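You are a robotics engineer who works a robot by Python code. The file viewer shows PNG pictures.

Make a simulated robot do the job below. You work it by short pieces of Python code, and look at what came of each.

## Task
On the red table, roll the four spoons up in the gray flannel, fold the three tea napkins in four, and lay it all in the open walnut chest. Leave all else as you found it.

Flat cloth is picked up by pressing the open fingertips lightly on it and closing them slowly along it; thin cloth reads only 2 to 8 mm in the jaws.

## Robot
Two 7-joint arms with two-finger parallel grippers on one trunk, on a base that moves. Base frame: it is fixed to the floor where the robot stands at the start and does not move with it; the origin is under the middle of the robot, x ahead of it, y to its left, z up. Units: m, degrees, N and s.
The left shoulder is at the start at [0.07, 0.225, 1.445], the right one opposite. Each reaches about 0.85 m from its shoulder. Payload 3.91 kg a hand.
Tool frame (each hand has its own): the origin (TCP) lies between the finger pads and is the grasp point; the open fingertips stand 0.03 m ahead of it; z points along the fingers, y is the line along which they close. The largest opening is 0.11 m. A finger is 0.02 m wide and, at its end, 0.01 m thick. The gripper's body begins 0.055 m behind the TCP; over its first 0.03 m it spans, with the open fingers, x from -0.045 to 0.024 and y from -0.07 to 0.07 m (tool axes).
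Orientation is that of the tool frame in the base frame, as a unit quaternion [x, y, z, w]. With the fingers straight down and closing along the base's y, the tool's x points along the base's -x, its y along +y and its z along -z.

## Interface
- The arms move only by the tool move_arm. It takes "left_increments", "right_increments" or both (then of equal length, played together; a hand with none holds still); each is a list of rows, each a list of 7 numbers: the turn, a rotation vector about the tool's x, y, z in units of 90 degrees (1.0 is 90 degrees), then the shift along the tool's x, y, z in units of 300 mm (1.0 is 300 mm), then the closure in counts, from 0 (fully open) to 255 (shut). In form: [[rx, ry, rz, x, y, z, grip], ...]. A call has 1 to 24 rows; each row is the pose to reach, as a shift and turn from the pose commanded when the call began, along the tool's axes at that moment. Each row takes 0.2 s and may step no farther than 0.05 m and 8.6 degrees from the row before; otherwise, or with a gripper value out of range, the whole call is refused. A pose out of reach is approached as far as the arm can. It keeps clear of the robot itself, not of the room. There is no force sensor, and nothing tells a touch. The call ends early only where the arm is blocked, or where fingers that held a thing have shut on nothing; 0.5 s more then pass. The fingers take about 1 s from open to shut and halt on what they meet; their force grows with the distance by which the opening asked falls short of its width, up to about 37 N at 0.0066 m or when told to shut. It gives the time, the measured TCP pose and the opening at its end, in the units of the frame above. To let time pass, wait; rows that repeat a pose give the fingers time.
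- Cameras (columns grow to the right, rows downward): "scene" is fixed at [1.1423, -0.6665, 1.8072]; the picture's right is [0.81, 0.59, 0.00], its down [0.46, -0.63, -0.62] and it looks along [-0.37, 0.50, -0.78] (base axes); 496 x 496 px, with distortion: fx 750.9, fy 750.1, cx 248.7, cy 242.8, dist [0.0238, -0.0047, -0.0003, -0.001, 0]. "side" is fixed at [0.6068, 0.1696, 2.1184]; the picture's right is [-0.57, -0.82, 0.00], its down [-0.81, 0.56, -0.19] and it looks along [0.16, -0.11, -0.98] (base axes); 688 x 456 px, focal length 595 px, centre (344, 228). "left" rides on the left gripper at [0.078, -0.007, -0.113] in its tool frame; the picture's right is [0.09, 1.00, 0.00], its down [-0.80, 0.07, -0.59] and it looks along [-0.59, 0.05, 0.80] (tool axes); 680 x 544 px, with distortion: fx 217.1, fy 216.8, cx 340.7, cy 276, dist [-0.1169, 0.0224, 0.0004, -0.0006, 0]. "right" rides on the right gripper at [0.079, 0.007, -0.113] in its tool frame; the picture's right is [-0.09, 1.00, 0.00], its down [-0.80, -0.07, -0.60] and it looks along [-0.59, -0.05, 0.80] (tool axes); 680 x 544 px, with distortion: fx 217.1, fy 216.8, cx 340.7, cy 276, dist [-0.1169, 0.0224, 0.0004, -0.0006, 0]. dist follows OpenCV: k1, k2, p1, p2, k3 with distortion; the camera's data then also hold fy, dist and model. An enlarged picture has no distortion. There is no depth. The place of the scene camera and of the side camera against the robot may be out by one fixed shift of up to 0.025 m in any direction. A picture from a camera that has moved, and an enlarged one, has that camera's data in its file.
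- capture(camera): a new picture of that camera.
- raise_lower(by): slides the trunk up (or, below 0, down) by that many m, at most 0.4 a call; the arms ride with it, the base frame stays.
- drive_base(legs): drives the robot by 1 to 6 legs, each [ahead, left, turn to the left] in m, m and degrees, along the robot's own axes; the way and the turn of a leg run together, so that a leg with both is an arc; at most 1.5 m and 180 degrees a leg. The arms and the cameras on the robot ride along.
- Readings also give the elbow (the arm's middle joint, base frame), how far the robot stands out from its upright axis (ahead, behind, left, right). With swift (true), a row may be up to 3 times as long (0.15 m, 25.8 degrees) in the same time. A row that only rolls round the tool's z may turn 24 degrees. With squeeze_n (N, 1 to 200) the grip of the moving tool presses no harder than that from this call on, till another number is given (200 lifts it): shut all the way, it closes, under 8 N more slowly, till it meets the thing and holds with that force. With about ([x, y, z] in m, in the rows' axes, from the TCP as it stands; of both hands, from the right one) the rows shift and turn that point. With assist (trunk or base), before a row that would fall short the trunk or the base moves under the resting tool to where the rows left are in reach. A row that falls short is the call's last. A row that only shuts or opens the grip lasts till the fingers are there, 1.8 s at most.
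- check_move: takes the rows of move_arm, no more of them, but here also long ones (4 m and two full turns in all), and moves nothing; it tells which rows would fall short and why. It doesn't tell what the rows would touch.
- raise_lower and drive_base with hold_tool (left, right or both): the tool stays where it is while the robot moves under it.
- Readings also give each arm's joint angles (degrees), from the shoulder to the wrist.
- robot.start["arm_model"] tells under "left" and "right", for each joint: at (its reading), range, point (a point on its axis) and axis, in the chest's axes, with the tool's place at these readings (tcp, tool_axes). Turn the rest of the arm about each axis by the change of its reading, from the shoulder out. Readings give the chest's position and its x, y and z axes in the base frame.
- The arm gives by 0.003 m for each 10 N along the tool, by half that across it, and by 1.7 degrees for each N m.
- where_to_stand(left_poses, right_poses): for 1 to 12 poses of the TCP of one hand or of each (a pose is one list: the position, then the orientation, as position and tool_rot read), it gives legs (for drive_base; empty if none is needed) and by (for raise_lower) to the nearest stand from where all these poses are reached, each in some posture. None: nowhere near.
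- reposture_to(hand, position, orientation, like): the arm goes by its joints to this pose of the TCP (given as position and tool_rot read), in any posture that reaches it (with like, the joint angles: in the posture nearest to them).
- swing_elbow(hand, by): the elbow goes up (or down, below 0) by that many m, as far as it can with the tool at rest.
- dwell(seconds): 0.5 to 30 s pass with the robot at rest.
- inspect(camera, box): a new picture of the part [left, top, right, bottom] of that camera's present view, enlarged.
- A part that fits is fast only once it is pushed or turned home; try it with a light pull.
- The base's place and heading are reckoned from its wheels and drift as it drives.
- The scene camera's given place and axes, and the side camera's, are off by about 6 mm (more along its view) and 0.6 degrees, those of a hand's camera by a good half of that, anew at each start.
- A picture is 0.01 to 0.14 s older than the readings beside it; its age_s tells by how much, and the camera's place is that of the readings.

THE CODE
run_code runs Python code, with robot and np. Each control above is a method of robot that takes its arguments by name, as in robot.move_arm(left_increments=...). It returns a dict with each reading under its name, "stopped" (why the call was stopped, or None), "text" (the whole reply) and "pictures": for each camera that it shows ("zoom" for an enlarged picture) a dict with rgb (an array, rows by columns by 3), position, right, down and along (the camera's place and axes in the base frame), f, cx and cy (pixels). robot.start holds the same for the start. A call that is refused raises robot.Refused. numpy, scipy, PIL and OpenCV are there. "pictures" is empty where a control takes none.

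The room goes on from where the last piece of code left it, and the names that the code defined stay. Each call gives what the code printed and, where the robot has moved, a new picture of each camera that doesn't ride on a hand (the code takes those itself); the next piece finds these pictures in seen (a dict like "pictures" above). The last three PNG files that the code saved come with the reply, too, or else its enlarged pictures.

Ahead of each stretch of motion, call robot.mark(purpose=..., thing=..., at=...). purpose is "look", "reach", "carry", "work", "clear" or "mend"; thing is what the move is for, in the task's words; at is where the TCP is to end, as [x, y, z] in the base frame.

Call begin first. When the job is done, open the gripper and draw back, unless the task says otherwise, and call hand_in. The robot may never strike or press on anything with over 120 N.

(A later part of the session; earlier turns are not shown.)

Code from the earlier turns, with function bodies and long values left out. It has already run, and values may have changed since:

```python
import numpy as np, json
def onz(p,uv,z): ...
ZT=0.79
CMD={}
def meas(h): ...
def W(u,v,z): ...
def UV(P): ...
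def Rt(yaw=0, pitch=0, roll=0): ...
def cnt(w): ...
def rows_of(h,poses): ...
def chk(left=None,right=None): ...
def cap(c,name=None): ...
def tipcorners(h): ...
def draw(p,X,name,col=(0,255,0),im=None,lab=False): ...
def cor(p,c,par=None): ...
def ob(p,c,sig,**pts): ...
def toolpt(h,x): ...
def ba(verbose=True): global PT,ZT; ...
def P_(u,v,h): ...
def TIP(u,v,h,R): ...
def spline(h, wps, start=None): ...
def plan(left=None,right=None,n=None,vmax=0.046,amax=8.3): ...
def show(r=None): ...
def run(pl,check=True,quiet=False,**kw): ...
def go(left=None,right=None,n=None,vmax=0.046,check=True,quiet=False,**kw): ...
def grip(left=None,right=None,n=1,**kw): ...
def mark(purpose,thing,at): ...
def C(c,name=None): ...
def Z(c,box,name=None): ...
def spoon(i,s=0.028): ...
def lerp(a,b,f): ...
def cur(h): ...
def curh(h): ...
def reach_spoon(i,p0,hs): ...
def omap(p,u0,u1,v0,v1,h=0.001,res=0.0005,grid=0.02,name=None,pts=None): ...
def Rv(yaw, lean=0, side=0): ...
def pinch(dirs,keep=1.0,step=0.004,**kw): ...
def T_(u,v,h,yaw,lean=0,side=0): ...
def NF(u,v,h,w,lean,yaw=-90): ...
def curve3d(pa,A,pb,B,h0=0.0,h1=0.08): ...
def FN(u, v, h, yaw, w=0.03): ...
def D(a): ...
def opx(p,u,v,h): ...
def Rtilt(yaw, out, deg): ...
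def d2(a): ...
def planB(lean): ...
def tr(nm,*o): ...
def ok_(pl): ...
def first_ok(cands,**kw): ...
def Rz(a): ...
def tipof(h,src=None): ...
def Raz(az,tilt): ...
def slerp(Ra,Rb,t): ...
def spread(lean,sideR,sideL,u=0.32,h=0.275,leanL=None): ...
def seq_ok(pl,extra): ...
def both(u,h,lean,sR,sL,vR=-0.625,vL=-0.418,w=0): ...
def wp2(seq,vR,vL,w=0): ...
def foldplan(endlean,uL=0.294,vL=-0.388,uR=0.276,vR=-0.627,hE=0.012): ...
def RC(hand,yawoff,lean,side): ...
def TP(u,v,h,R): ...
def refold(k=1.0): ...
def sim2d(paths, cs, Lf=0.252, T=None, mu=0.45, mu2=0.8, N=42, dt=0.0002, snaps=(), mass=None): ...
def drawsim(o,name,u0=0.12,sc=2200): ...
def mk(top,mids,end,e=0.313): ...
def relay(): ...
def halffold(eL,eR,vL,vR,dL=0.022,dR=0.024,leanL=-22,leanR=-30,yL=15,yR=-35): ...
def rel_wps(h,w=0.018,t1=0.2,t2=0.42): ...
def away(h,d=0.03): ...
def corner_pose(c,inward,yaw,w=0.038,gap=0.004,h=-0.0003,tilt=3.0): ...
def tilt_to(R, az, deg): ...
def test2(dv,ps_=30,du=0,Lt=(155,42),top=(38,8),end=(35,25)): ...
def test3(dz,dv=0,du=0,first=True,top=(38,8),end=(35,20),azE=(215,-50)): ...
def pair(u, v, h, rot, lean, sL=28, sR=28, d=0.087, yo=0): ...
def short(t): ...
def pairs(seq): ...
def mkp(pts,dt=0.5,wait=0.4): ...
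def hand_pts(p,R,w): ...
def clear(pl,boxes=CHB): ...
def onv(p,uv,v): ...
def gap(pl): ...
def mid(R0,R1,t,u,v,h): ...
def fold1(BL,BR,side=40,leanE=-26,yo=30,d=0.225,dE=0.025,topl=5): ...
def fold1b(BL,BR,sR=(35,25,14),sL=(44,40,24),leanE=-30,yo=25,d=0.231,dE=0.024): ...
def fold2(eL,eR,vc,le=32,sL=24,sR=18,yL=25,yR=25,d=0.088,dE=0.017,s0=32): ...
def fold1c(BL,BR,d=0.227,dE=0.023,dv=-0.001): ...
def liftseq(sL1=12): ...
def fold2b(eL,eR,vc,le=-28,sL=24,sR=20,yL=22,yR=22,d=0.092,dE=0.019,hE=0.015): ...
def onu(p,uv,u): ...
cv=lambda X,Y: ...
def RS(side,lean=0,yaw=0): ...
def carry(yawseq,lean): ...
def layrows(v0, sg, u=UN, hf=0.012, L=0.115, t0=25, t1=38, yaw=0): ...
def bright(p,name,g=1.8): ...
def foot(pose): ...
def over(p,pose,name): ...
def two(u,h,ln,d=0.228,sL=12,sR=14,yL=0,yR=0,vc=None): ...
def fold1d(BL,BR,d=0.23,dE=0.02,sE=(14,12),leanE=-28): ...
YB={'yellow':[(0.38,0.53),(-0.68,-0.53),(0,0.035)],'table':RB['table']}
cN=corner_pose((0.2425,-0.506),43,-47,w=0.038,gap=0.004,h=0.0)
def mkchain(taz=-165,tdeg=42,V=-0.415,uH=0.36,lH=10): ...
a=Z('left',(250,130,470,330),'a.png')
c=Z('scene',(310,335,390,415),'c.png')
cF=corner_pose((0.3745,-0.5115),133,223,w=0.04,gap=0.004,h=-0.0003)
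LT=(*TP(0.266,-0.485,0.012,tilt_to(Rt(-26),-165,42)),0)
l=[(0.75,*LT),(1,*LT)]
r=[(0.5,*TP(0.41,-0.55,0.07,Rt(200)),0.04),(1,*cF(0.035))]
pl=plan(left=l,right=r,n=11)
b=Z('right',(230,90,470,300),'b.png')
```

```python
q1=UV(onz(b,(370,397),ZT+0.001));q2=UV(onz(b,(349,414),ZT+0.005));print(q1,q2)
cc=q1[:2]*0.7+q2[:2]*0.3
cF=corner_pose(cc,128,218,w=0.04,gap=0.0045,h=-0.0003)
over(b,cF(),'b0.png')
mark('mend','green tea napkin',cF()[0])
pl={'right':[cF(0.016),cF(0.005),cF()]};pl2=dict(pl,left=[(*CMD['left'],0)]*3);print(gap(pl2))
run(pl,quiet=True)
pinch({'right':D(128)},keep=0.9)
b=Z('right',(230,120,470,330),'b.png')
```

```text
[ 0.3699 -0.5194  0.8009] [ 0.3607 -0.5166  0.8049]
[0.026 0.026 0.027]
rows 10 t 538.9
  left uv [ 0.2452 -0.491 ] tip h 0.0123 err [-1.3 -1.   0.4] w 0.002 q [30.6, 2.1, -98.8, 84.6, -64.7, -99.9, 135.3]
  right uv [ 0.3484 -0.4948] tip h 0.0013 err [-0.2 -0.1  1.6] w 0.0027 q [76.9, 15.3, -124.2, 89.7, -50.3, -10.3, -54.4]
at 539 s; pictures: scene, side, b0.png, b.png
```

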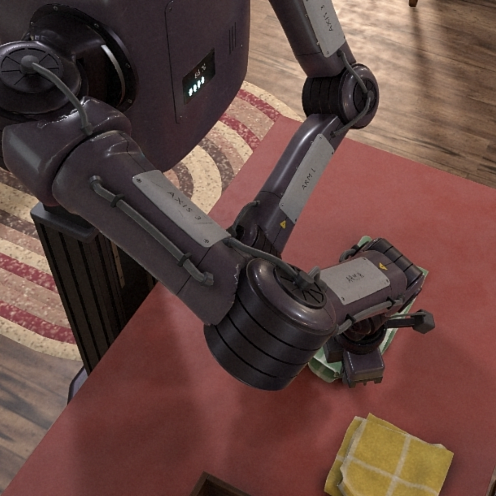

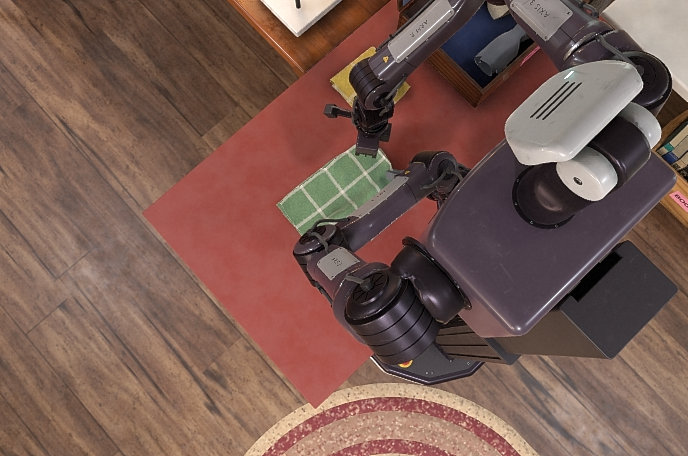

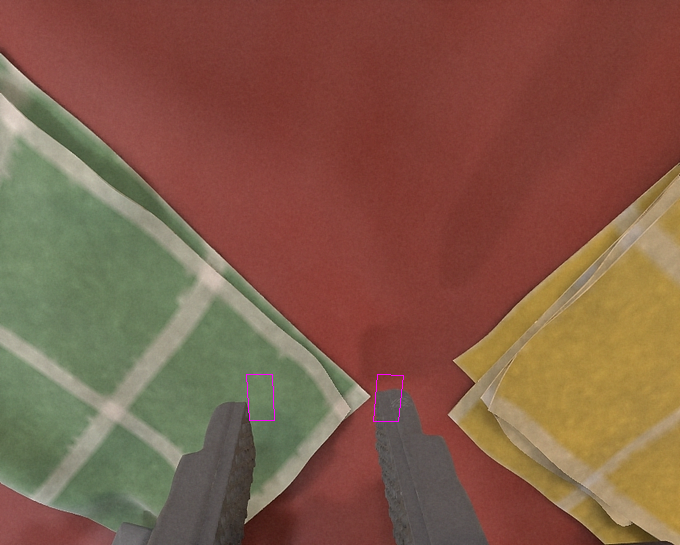

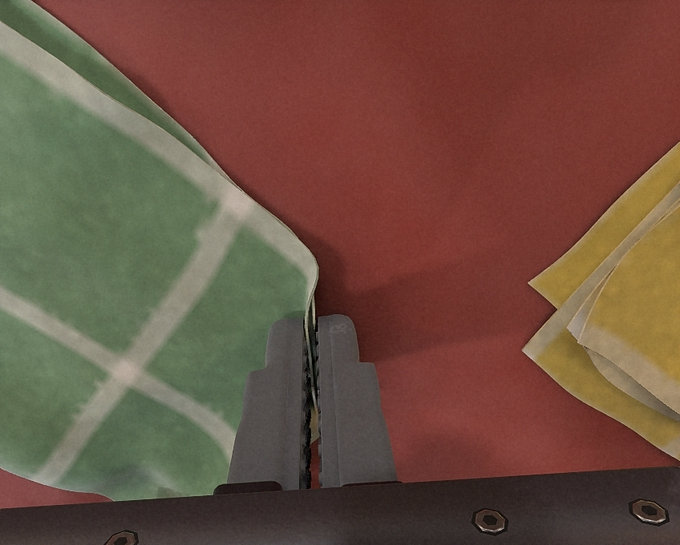

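```python
print(tipof('left'),tipof('right'))
V=-0.415
seq=[(0.25,pair(0.312,-0.462,0.085,70,0,38,12,d=0.084)),(0.5,pair(0.322,-0.43,0.16,49,3,37,22,d=0.086)),(0.76,pair(0.335,-0.415,0.232,23,5,34,28,d=0.088)),(1,pair(0.345,V,0.276,0,6,32,30,d=0.089))]
pl=first_ok([pairs(seq)],n=15);print(gap(pl).min())
mark('mend','green tea napkin',pl['right'][-1][0])
run(pl)
a=C('left','a.png'); b=C('right','b.png'); s=Z('side',(270,80,420,230),'s.png')
```

```text
[ 0.266 -0.485  0.012] [ 0.3476 -0.4935 -0.0003]
0 34 OK
0.017
rows 34 t 547.9
  left uv [ 0.3411 -0.3553] tip h 0.2762 err [-1.2 -0.9  0.2] w 0.002 q [114.7, 59.6, -123.1, 133.5, -41.0, 6.3, 70.9]
  right uv [ 0.3413 -0.4747] tip h 0.2757 err [-0.9 -0.3 -0.3] w 0.0022 q [79.5, 49.8, -82.1, 129.0, -63.4, -4.1, 74.5]
at 548 s; pictures: scene, side, a.png, b.png, s.png
```

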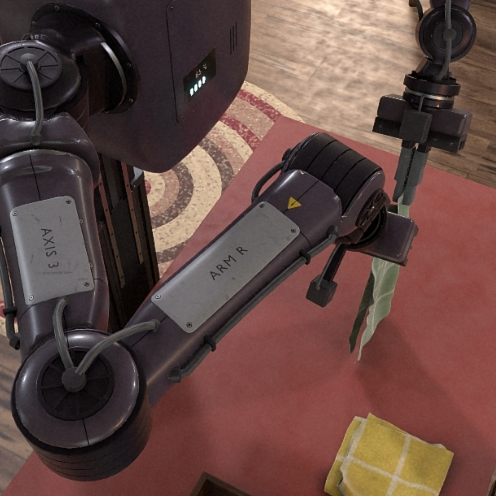

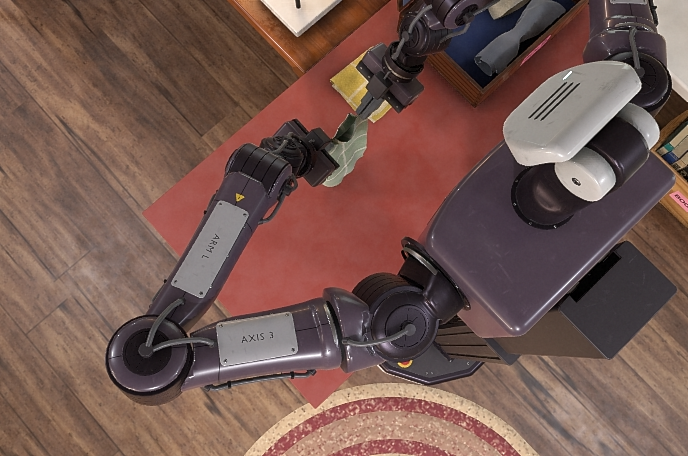

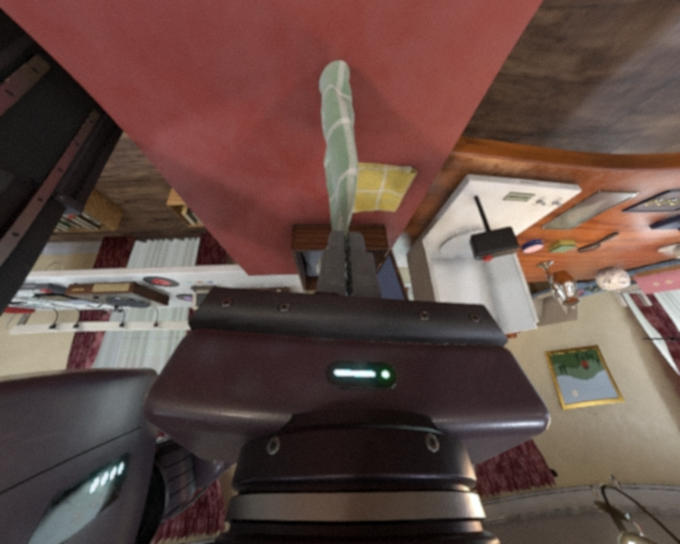

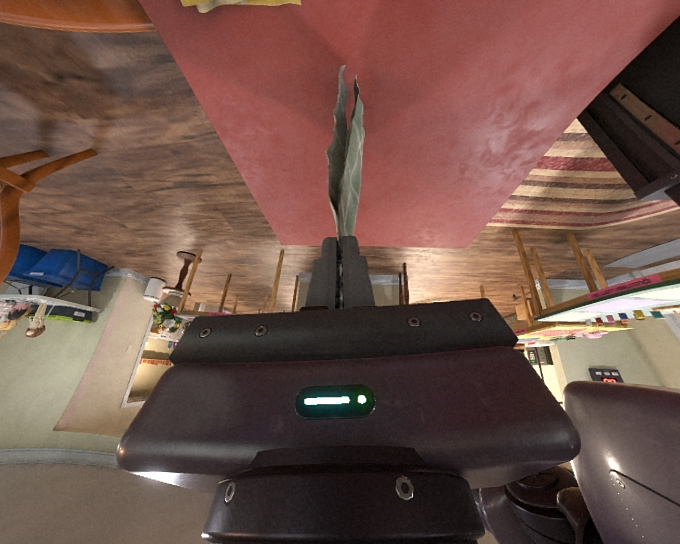

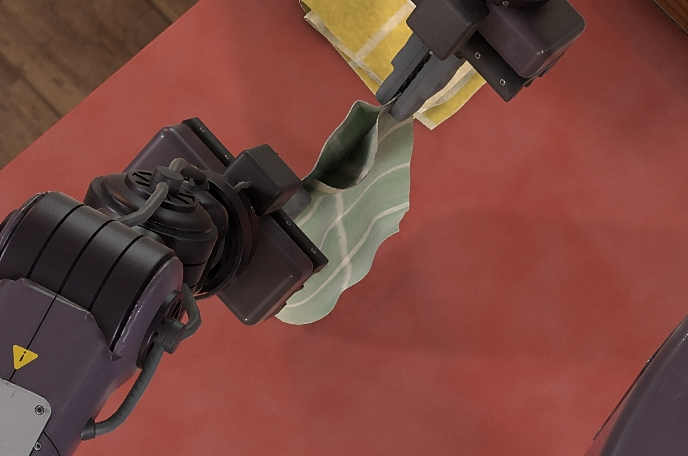

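```python
c=Z('scene',(320,270,420,370),'c.png'); zr=Z('right',(290,50,400,160),'zr.png'); zl=Z('left',(280,45,390,155),'zl.png')
fc=C('scene')
tr('far layer',(fc,(358,361)),(b,(345,65)))
tr('near layer',(fc,(352,354)),(b,(357,75)))
tr('fold end',(s,(290,323)),(a,(337,61)))
```

```text
far layer [ 0.3537 -0.4875  0.0434] [0.0031, 0.0031]
near layer [ 0.3397 -0.4711  0.0279] [0.0024, 0.0024]
fold end [ 0.3496 -0.3673 -0.0183] [0.0029, 0.0029]
at 548 s; pictures: c.png, zr.png, zl.png
```

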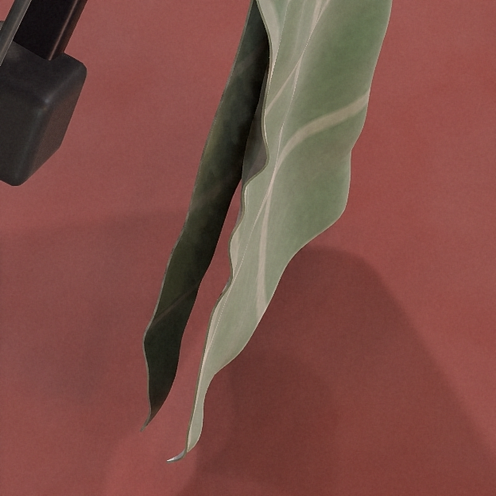

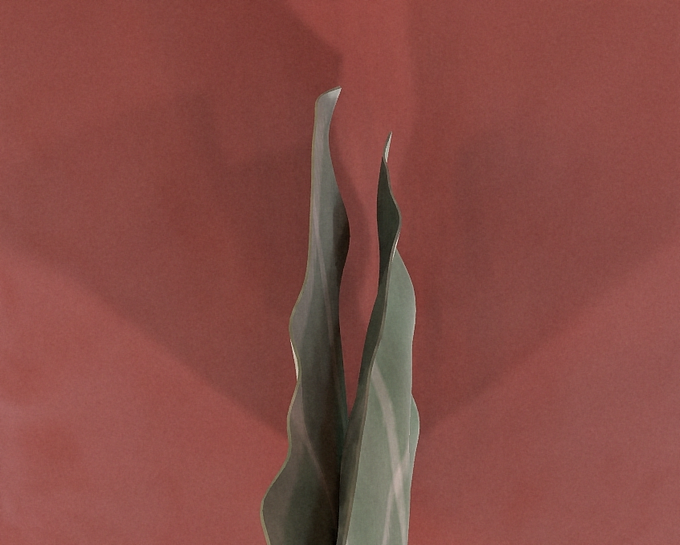

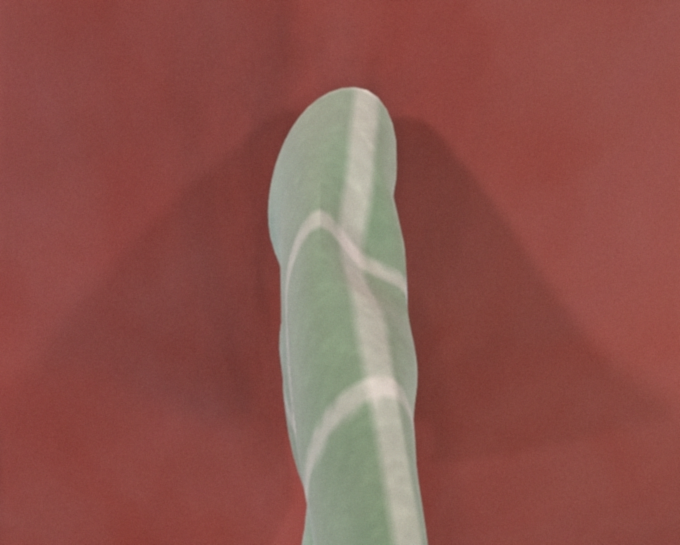

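```python
S=[(0.18,0.355,0.253,7),(0.42,0.395,0.238,11),(0.7,0.44,0.21,16),(1,0.474,0.172,20)]
pl=first_ok([pairs([(t,pair(u,V,h,0,ln,31,30,d=0.093)) for t,u,h,ln in S])],n=9)
mark('mend','green tea napkin',pl['right'][-1][0])
run(pl)
a=Z('left',(190,40,410,260),'a.png'); b=Z('right',(270,40,490,260),'b.png'); s=Z('side',(270,80,420,230),'s.png')
```

```text
0 9 OK
rows 9 t 550.5
  left uv [ 0.4633 -0.3544] tip h 0.1715 err [-1.7 -1.6 -0.5] w 0.002 q [95.2, 47.7, -124.3, 108.9, -23.4, -3.8, 49.3]
  right uv [ 0.4643 -0.4768] tip h 0.1720 err [-0.7 -0.5  0. ] w 0.0022 q [69.7, 43.9, -90.5, 105.2, -42.5, -14.4, 43.5]
at 551 s; pictures: scene, side, a.png, b.png, s.png
```

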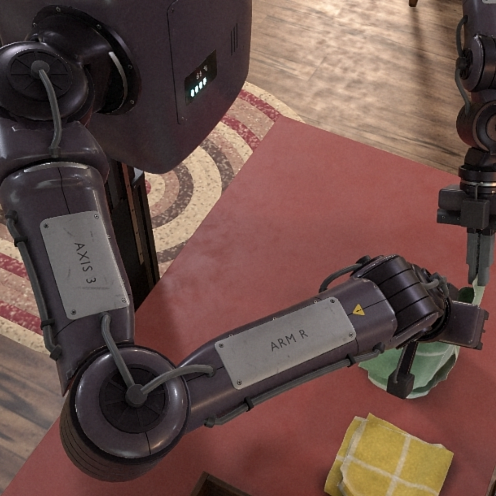

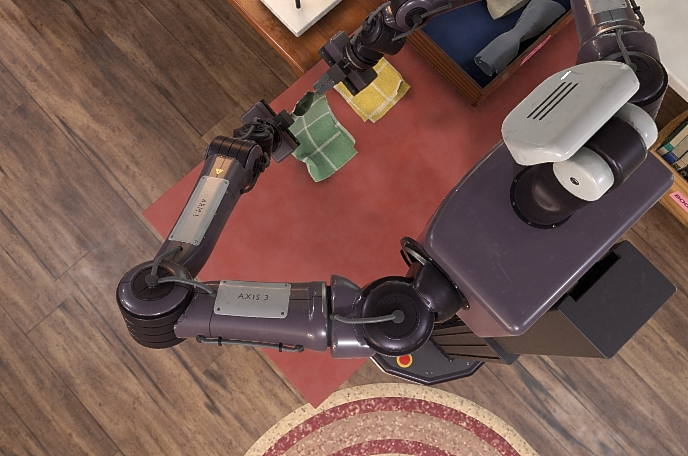

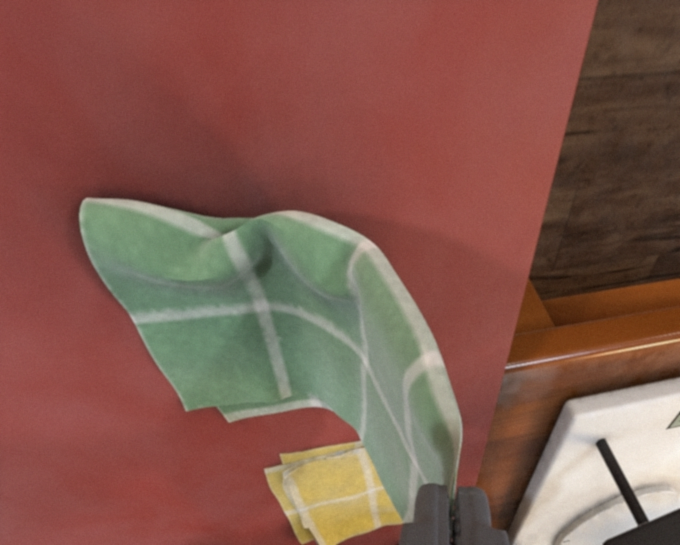

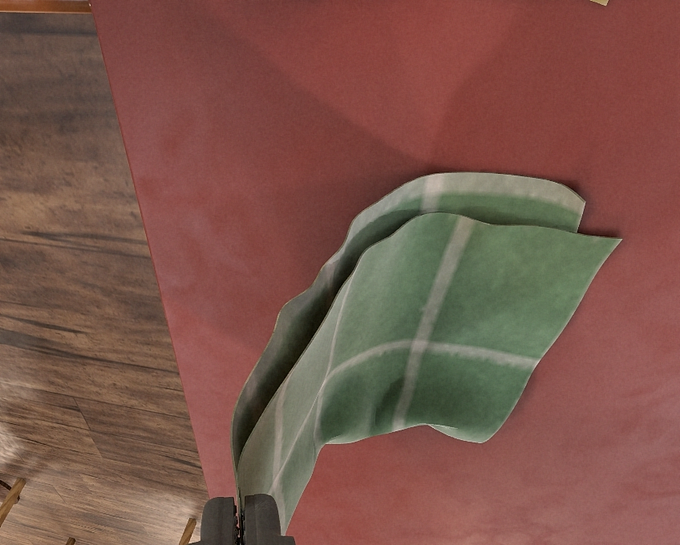

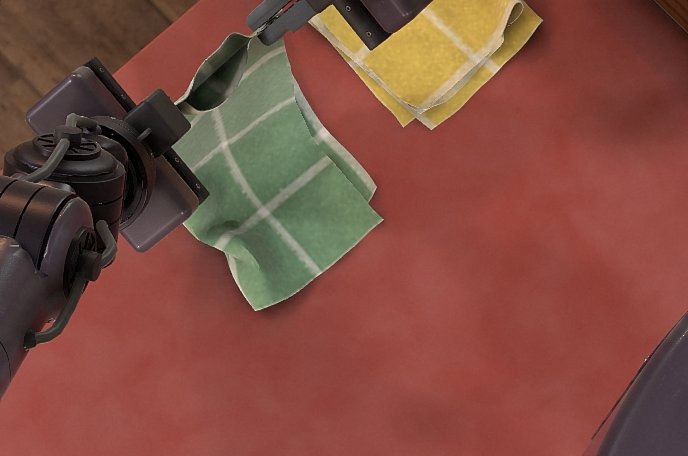

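```python
tr('fold end',(s,(256,311)),(a,(84,201)),(b,(486,443)))
tr('top corner',(s,(383,220)),(b,(622,239)),(a,(187,410)))
tr('bot corner',(s,(377,188)),(b,(586,201)),(a,(231,422)))
tr('bulge',(s,(226,254)),(a,(210,238)))
_=omap(s,0.30,0.52,-0.54,-0.3,h=0.004,res=0.0004,name='o.png')
```

```text
fold end [ 0.364  -0.348   0.0106] [0.0013, 0.0034, 0.0044]
top corner [ 0.3543 -0.4698  0.0016] [0.0003, 0.0007, 0.0005]
bot corner [ 0.3763 -0.4836  0.0044] [0.0004, 0.0007, 0.001]
bulge [ 0.4104 -0.3596  0.0211] [0.0007, 0.0007]
at 551 s; pictures: o.png
```

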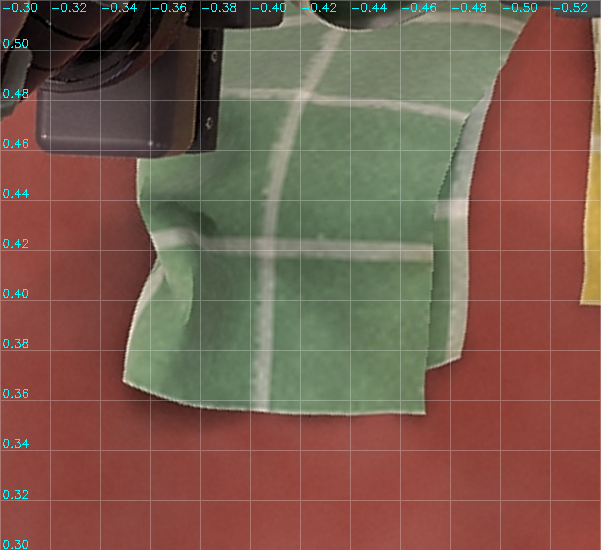

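```python
S=[(0.5,0.52,0.135,26),(1,0.562,0.105,32)]
pl=first_ok([pairs([(t,pair(u,V-0.004*t,h,0,ln,30,29,d=0.095)) for t,u,h,ln in S])],n=6)
mark('mend','green tea napkin',pl['right'][-1][0])
run(pl)
a=Z('left',(150,40,410,280),'a.png'); b=Z('right',(270,40,530,280),'b.png'); s=Z('side',(250,70,400,220),'s.png')
```

```text
0 6 OK
rows 6 t 552.4
  left uv [ 0.5462 -0.3583] tip h 0.1047 err [-1.7 -2.1 -0.3] w 0.002 q [80.7, 37.9, -121.6, 87.9, -9.3, -6.0, 36.2]
  right uv [ 0.5471 -0.4808] tip h 0.1049 err [-1.   0.1 -0.2] w 0.0022 q [64.0, 35.8, -95.9, 85.6, -22.4, -14.6, 24.8]
at 552 s; pictures: scene, side, a.png, b.png, s.png
```

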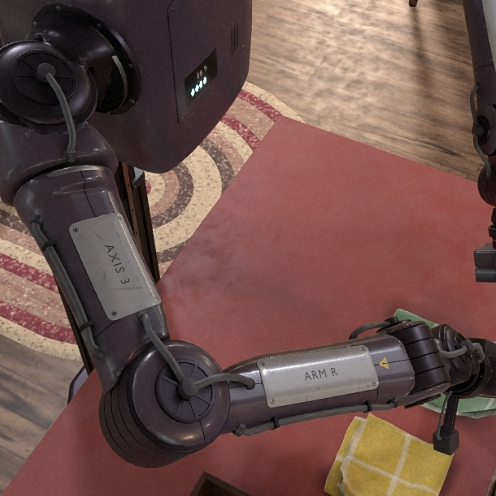

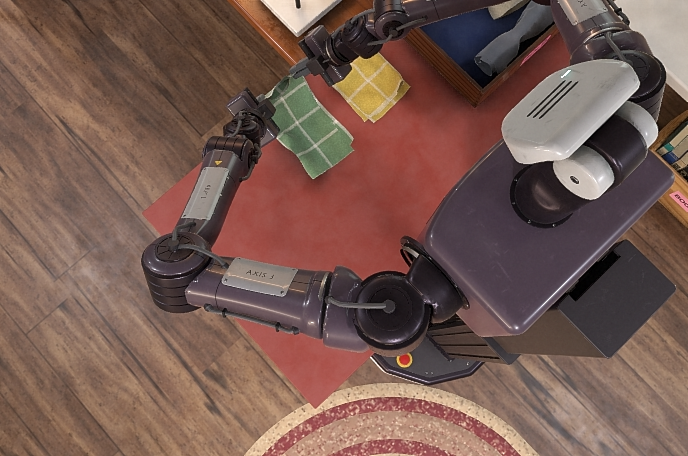

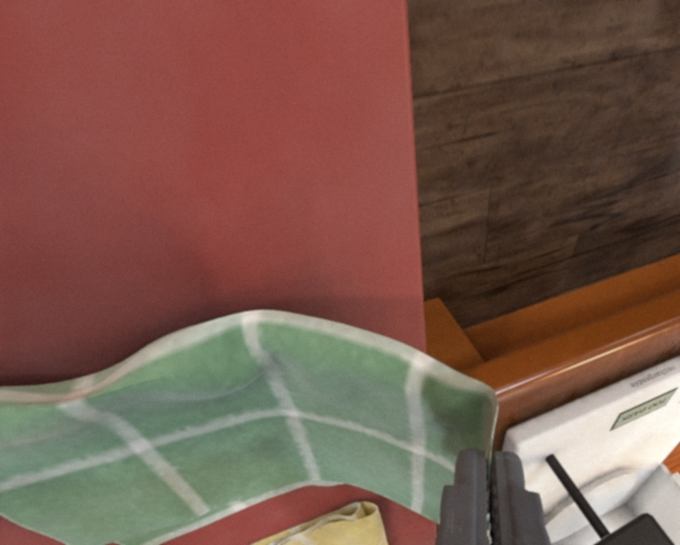

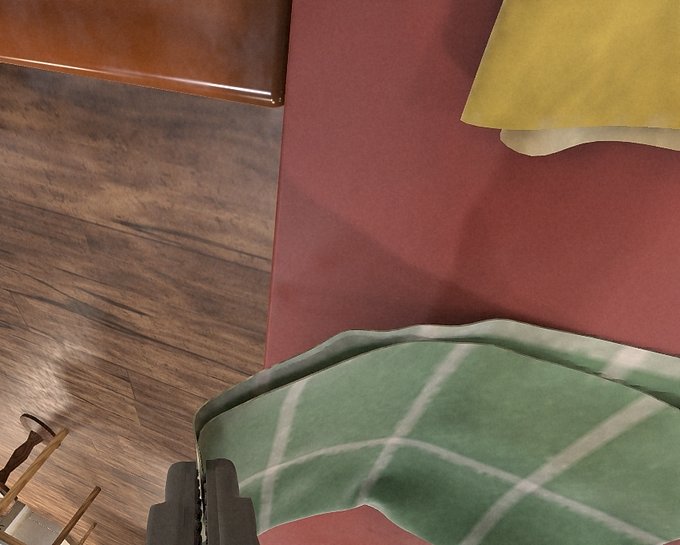

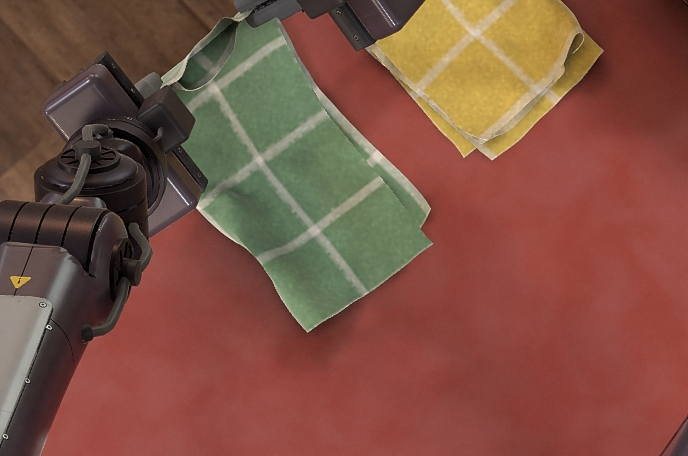

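```python
f0=UV(onz(s,(308,333),ZT+0.008));f1=UV(onz(s,(433,243),ZT+0.002));f2=UV(onz(s,(431,208),ZT+0.002));print(f0,f1,f2)
def fold2c(eL,eR,vc,le=32,d=0.094,dE=0.017):
    a=tipof('left');b=tipof('right');v0=(a[1]+b[1])/2;e=(eL+eR)/2;rot=np.degrees(np.arctan2(eR-eL,0.13))
    S=[(0.2,0.142,0.108,0.1),(0.42,0.102,0.083,0.35),(0.63,0.07,0.05,0.6),(0.83,0.04,0.027,0.86),(1,dE,0.015,1)]
    l=[];r=[]
    for t,x,h,g in S:
        v=lerp(v0,vc,g);o=d2(90+rot*g)*d/2
        l.append((t,*TP(e+x+o[0],v+o[1],h,RC('left',(rot-25)*g,le,-lerp(30,24,g))),0))
        r.append((t,*TP(e+x-o[0],v-o[1],h,RC('right',(rot+25)*g,le,lerp(29,18,g))),0))
    return dict(left=l,right=r)
eR=(f1[0]+f2[0])/2;vc=(f0[1]+(f1[1]+f2[1])/2)/2;print(eR,vc)
pl=first_ok([fold2c(f0[0],eR,vc)],n=12);print(gap(pl).min(),clear(pl,YB))
```

```text
[ 0.3752 -0.3484  0.8079] [ 0.3645 -0.4677  0.8019] [ 0.3861 -0.4858  0.8019]
0.3753141390300945 -0.4125717687498345
0 12 OK
0.066 {('left', 'table'): (0.0063, 11), ('right', 'yellow'): (0.0341, 9), ('right', 'table'): (0.0071, 11)}
at 552 s; pictures: scene, side
```

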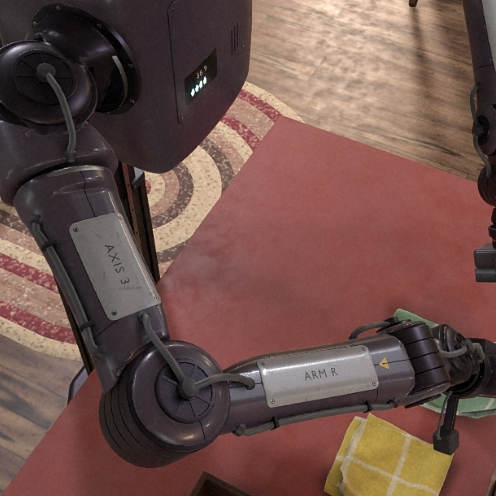

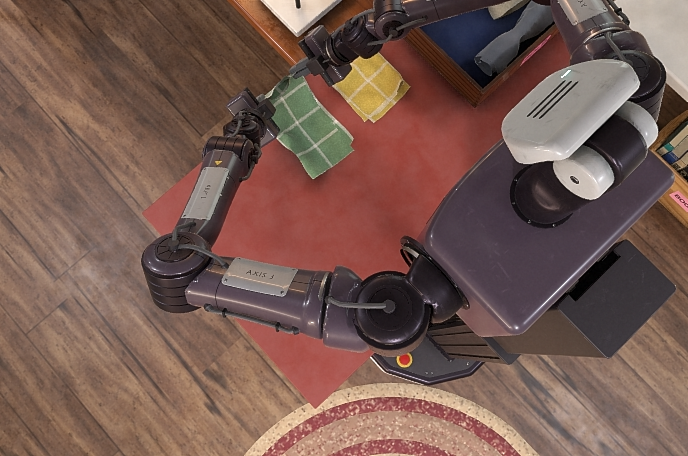

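```python
pl=first_ok([fold2c(f0[0],eR,-0.414)],n=12)
mark('mend','green tea napkin',pl['right'][-1][0])
run(pl)
a=Z('left',(250,60,530,320),'a.png'); b=Z('right',(150,60,430,320),'b.png'); s=Z('side',(260,80,400,210),'s.png')
```

```text
0 12 OK
rows 12 t 555.7
  left uv [ 0.3831 -0.3511] tip h 0.0151 err [-0.9 -1.5  0.1] w 0.002 q [66.1, 46.3, -123.2, 98.6, -3.4, -7.1, 4.8]
  right uv [ 0.3809 -0.4761] tip h 0.0152 err [-1.5 -0.5  0.2] w 0.0022 q [56.5, 40.4, -109.8, 99.2, -10.8, -21.9, 3.5]
at 556 s; pictures: scene, side, a.png, b.png, s.png
```

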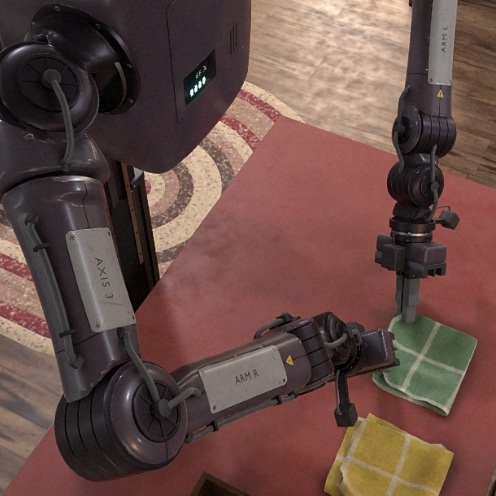

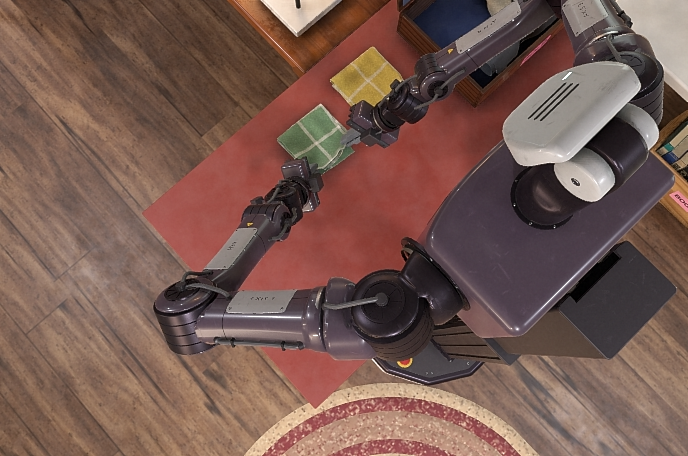

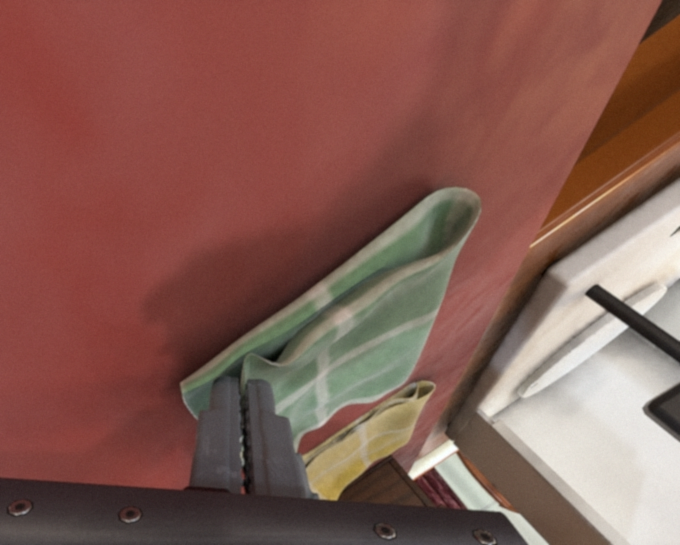

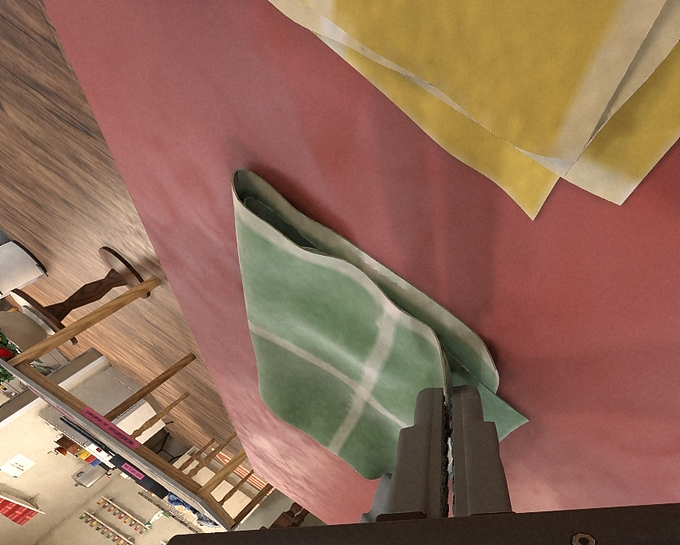

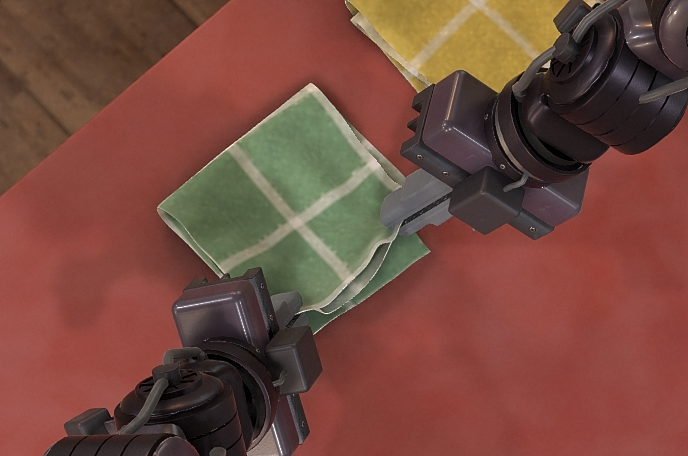

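```python
sl=tr('spine left',(s,(158,208)),(a,(478,197)))
sr=tr('spine right',(s,(311,83)),(b,(233,180)))
zr=Z('right',(232,115,292,175),'zr.png')
_=omap(s,0.33,0.55,-0.54,-0.3,h=0.01,res=0.0004,name='o.png')
```

```text
spine left [ 0.5022 -0.3506  0.0145] [0.0002, 0.0002]
spine right [ 0.501  -0.4861  0.0078] [0.0006, 0.0006]
at 556 s; pictures: zr.png, o.png
```

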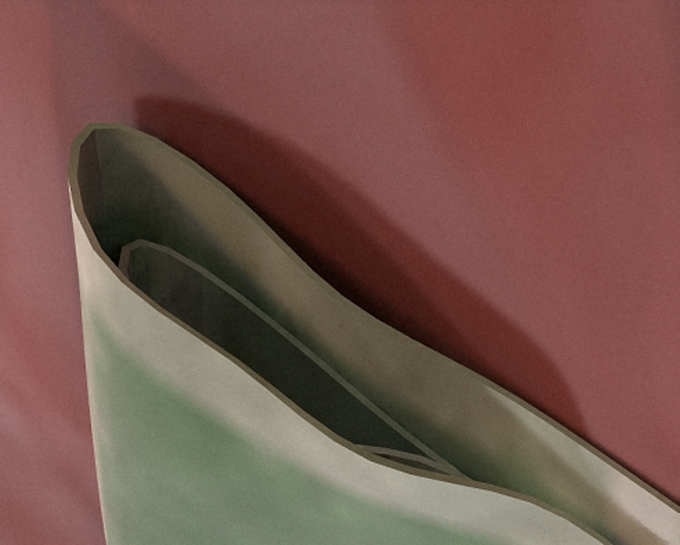

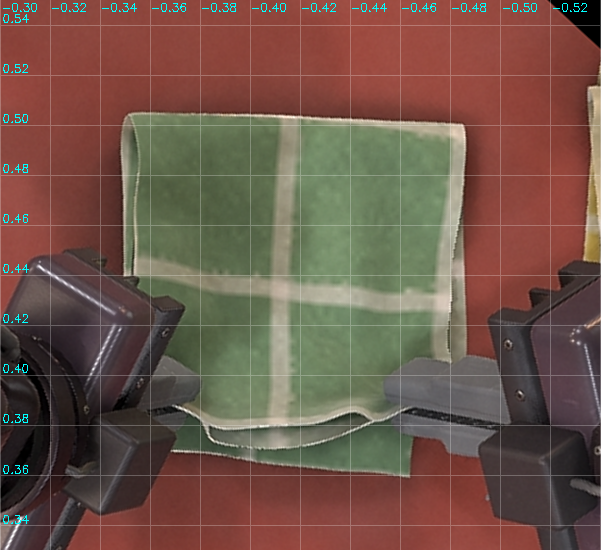

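```python
print('inner loop',UV(onv(zr,(128,250),-0.472))-[0,0,ZT],'outer',UV(onv(zr,(75,150),-0.486))-[0,0,ZT])
cp=corner_pose((0.503,-0.415),178,88,w=0.05,gap=0.005,h=0.0002,tilt=2.0)
l=rel_wps('left',t1=0.16,t2=0.36)+[(0.68,*TP(0.345,-0.26,0.085,Rv(-105,18,-14)),0.03),(1,*TP(0.35,-0.14,0.125,Rv(-95,4,-3)),0.03)]
r=rel_wps('right',t1=0.16,t2=0.36)+[(0.68,*TP(0.415,-0.465,0.075,Rv(103,16,10)),0.04),(1,*cp(0.045))]
pl=plan(left=l,right=r,n=15)
print(len(pl['left']),ok_(pl),gap(pl).min(),clear(pl,YB),seq_ok({'right':pl['right']},{'right':[cp()]}))
```

```text
inner loop [-0.1265 -0.7587 -0.8005] outer [-0.1317 -0.772  -0.7941]
15 OK 0.066 {('left', 'table'): (0.0034, 1), ('right', 'yellow'): (0.0294, 4), ('right', 'table'): (0.0042, 1)} every row is in reach
at 556 s; pictures: scene, side
```

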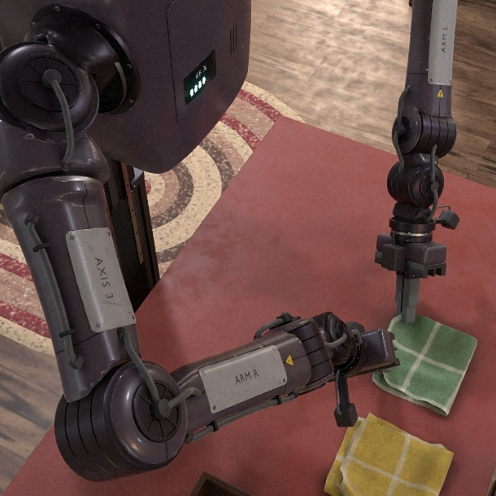

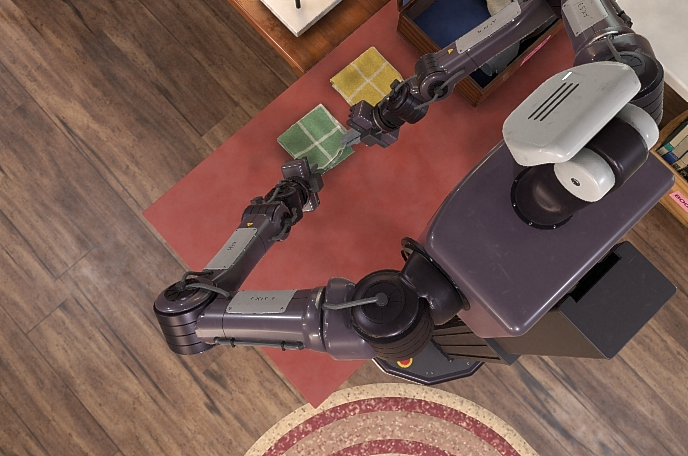

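```python
print('inner loop',onv(zr,(128,250),-0.472),'outer',onv(zr,(75,150),-0.486))
mark('reach','green tea napkin',pl['right'][-1][0])
run(pl)
b=Z('right',(230,80,520,320),'b.png'); over(b,cp(),'b.png'); s=Z('side',(260,80,400,210),'s.png')
```

```text
inner loop [ 0.5066 -0.472  -0.0005] outer [ 0.5035 -0.486   0.0058]
rows 15 t 564.3
  left uv [ 0.3471 -0.139 ] tip h 0.1259 err [-0.7 -0.7  0.9] w 0.0302 q [88.6, 72.6, -115.1, 117.3, -61.3, -12.8, 36.0]
  right uv [ 0.4839 -0.415 ] tip h 0.0449 err [-0.1 -0.7 -0.1] w 0.049 q [66.7, -4.5, -92.3, 42.2, -73.1, -13.6, 47.0]
at 564 s; pictures: scene, side, b.png, s.png
```

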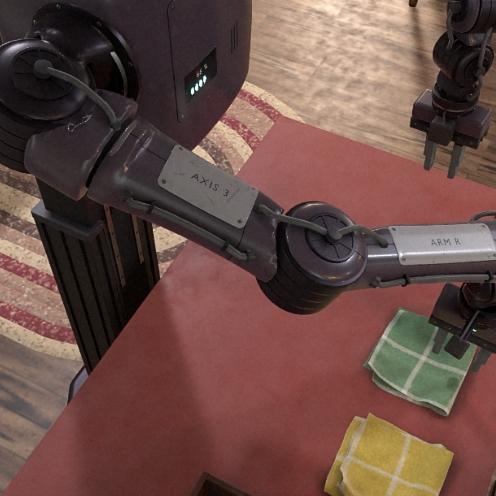

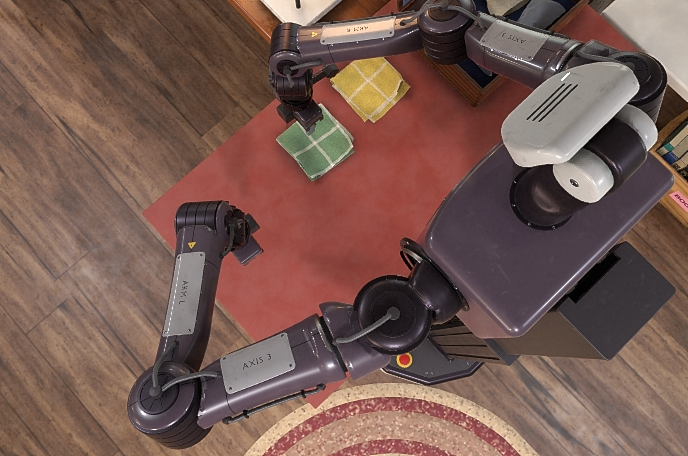

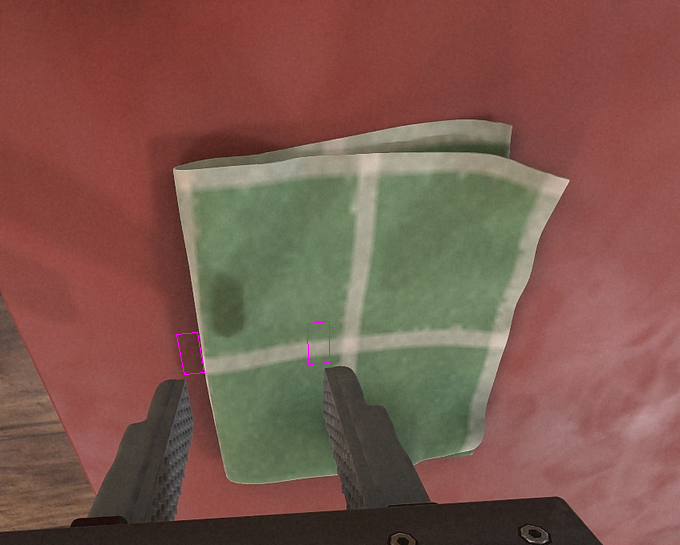

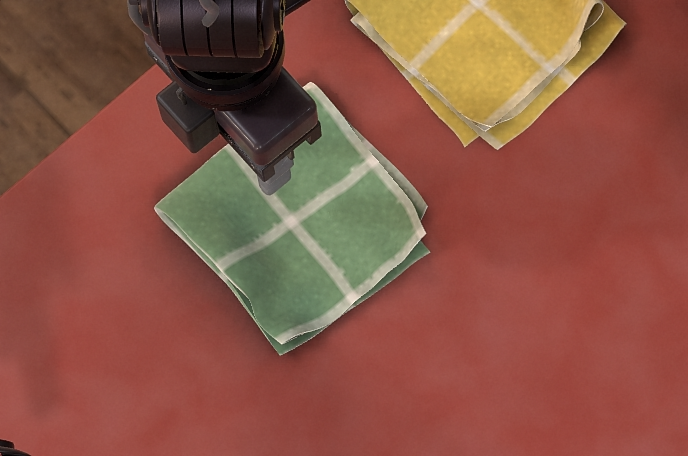

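```python
cp=corner_pose((0.505,-0.414),178,88,w=0.047,gap=0.005,h=0.0002,tilt=2.0)
mark('reach','green tea napkin',cp()[0])
run({'right':[cp(0.024),cp(0.008),cp()]},quiet=True)
pinch({'right':D(178)},keep=0.9)
b=Z('right',(240,70,500,310),'b.png'); s=Z('side',(260,80,400,210),'s.png'); c=Z('scene',(350,295,496,441),'c.png')
```

```text
rows 12 t 568.1
  left uv [ 0.3471 -0.1388] tip h 0.1258 err [-0.7 -0.5  0.8] w 0.0302 q [88.6, 72.6, -115.1, 117.2, -61.3, -12.8, 36.0]
  right uv [ 0.4695 -0.4118] tip h 0.0017 err [1.1 1.1 1.5] w 0.0105 q [62.3, -7.3, -94.5, 36.5, -68.3, -14.3, 44.0]
at 568 s; pictures: scene, side, b.png, s.png, c.png
```

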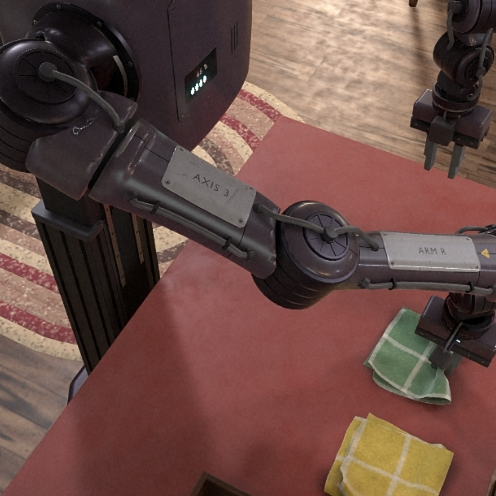

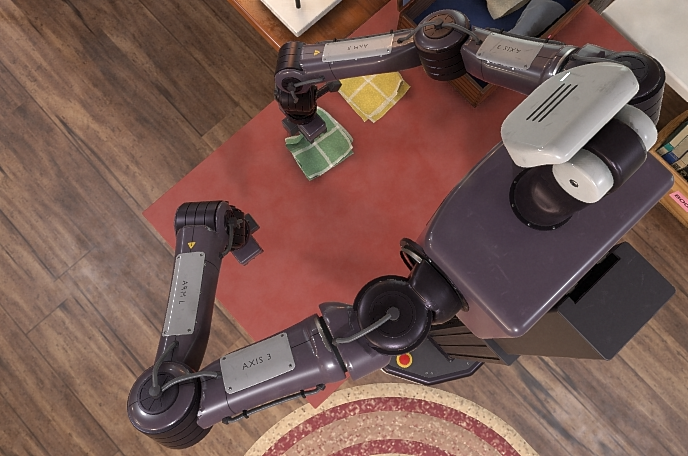

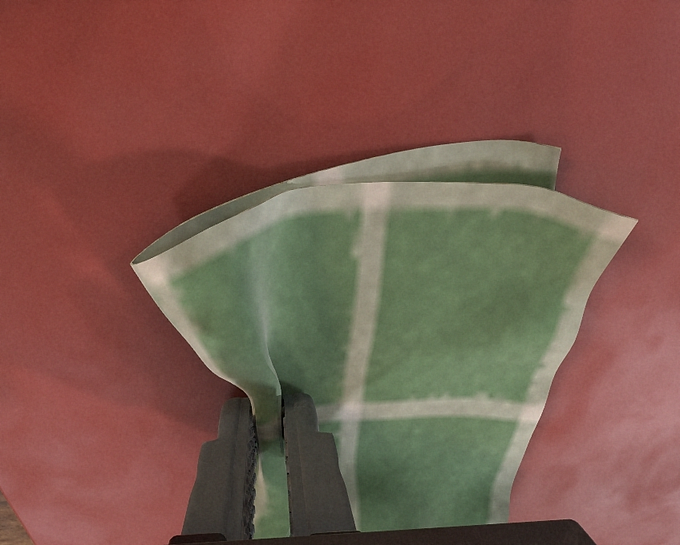

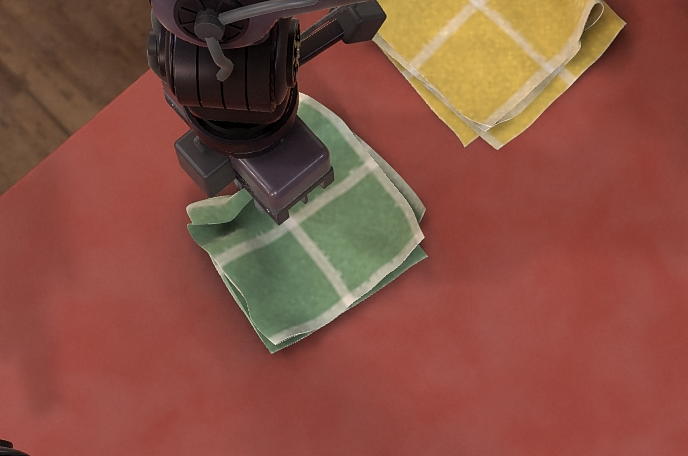

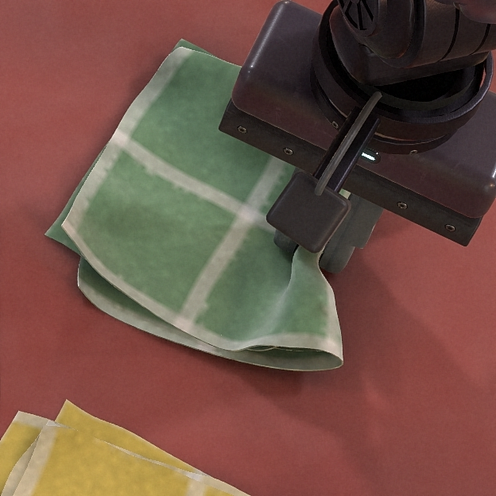

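```python
z1=Z('right',(300,215,385,315),'z1.png'); z2=Z('scene',(405,345,470,410),'z2.png'); z3=Z('side',(275,120,325,165),'z3.png')
```

```text
at 568 s; pictures: z1.png, z2.png, z3.png
```

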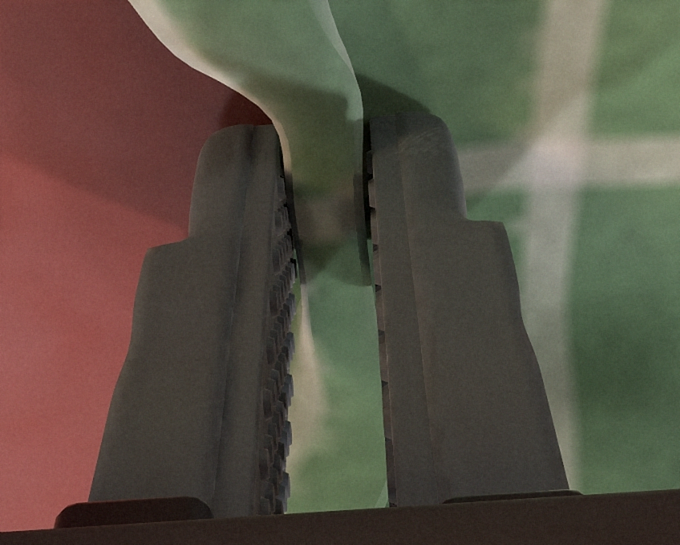

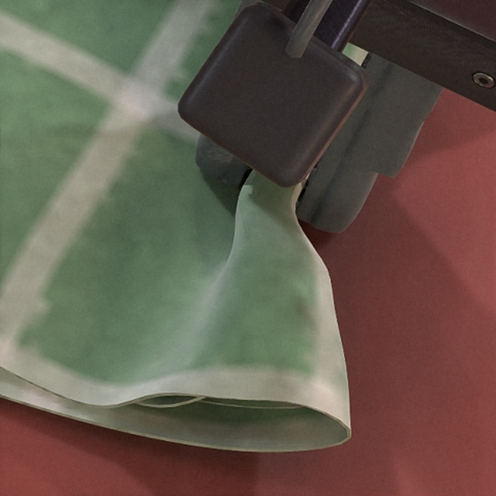

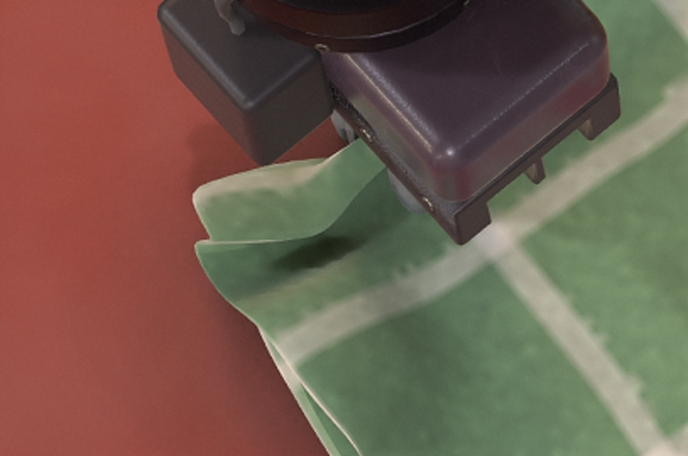

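```python
print(tipof('right'))
t0=tipof('right')
pl=plan(right=[(0.5,*TP(t0[0]-0.004,t0[1],0.028,Rv(88)),0),(1,*TP(t0[0]-0.018,t0[1],0.06,Rv(88)),0)],n=5)
mark('carry','green tea napkin',pl['right'][-1][0])
run(pl)
b=Z('right',(250,110,470,310),'b.png'); s=Z('side',(270,95,380,195),'s.png'); c=Z('scene',(356,295,476,415),'c.png')
```

```text
[ 0.4672 -0.4127  0.0002]
rows 5 t 569.5
  left uv [ 0.3472 -0.1387] tip h 0.1259 err [-0.7 -0.4  0.9] w 0.0302 q [88.6, 72.7, -115.1, 117.3, -61.3, -12.8, 36.0]
  right uv [ 0.448  -0.4127] tip h 0.0602 err [-1.1 -0.2  0.2] w 0.007 q [65.4, 2.3, -89.9, 60.0, -76.2, -20.9, 57.0]
at 570 s; pictures: scene, side, b.png, s.png, c.png
```

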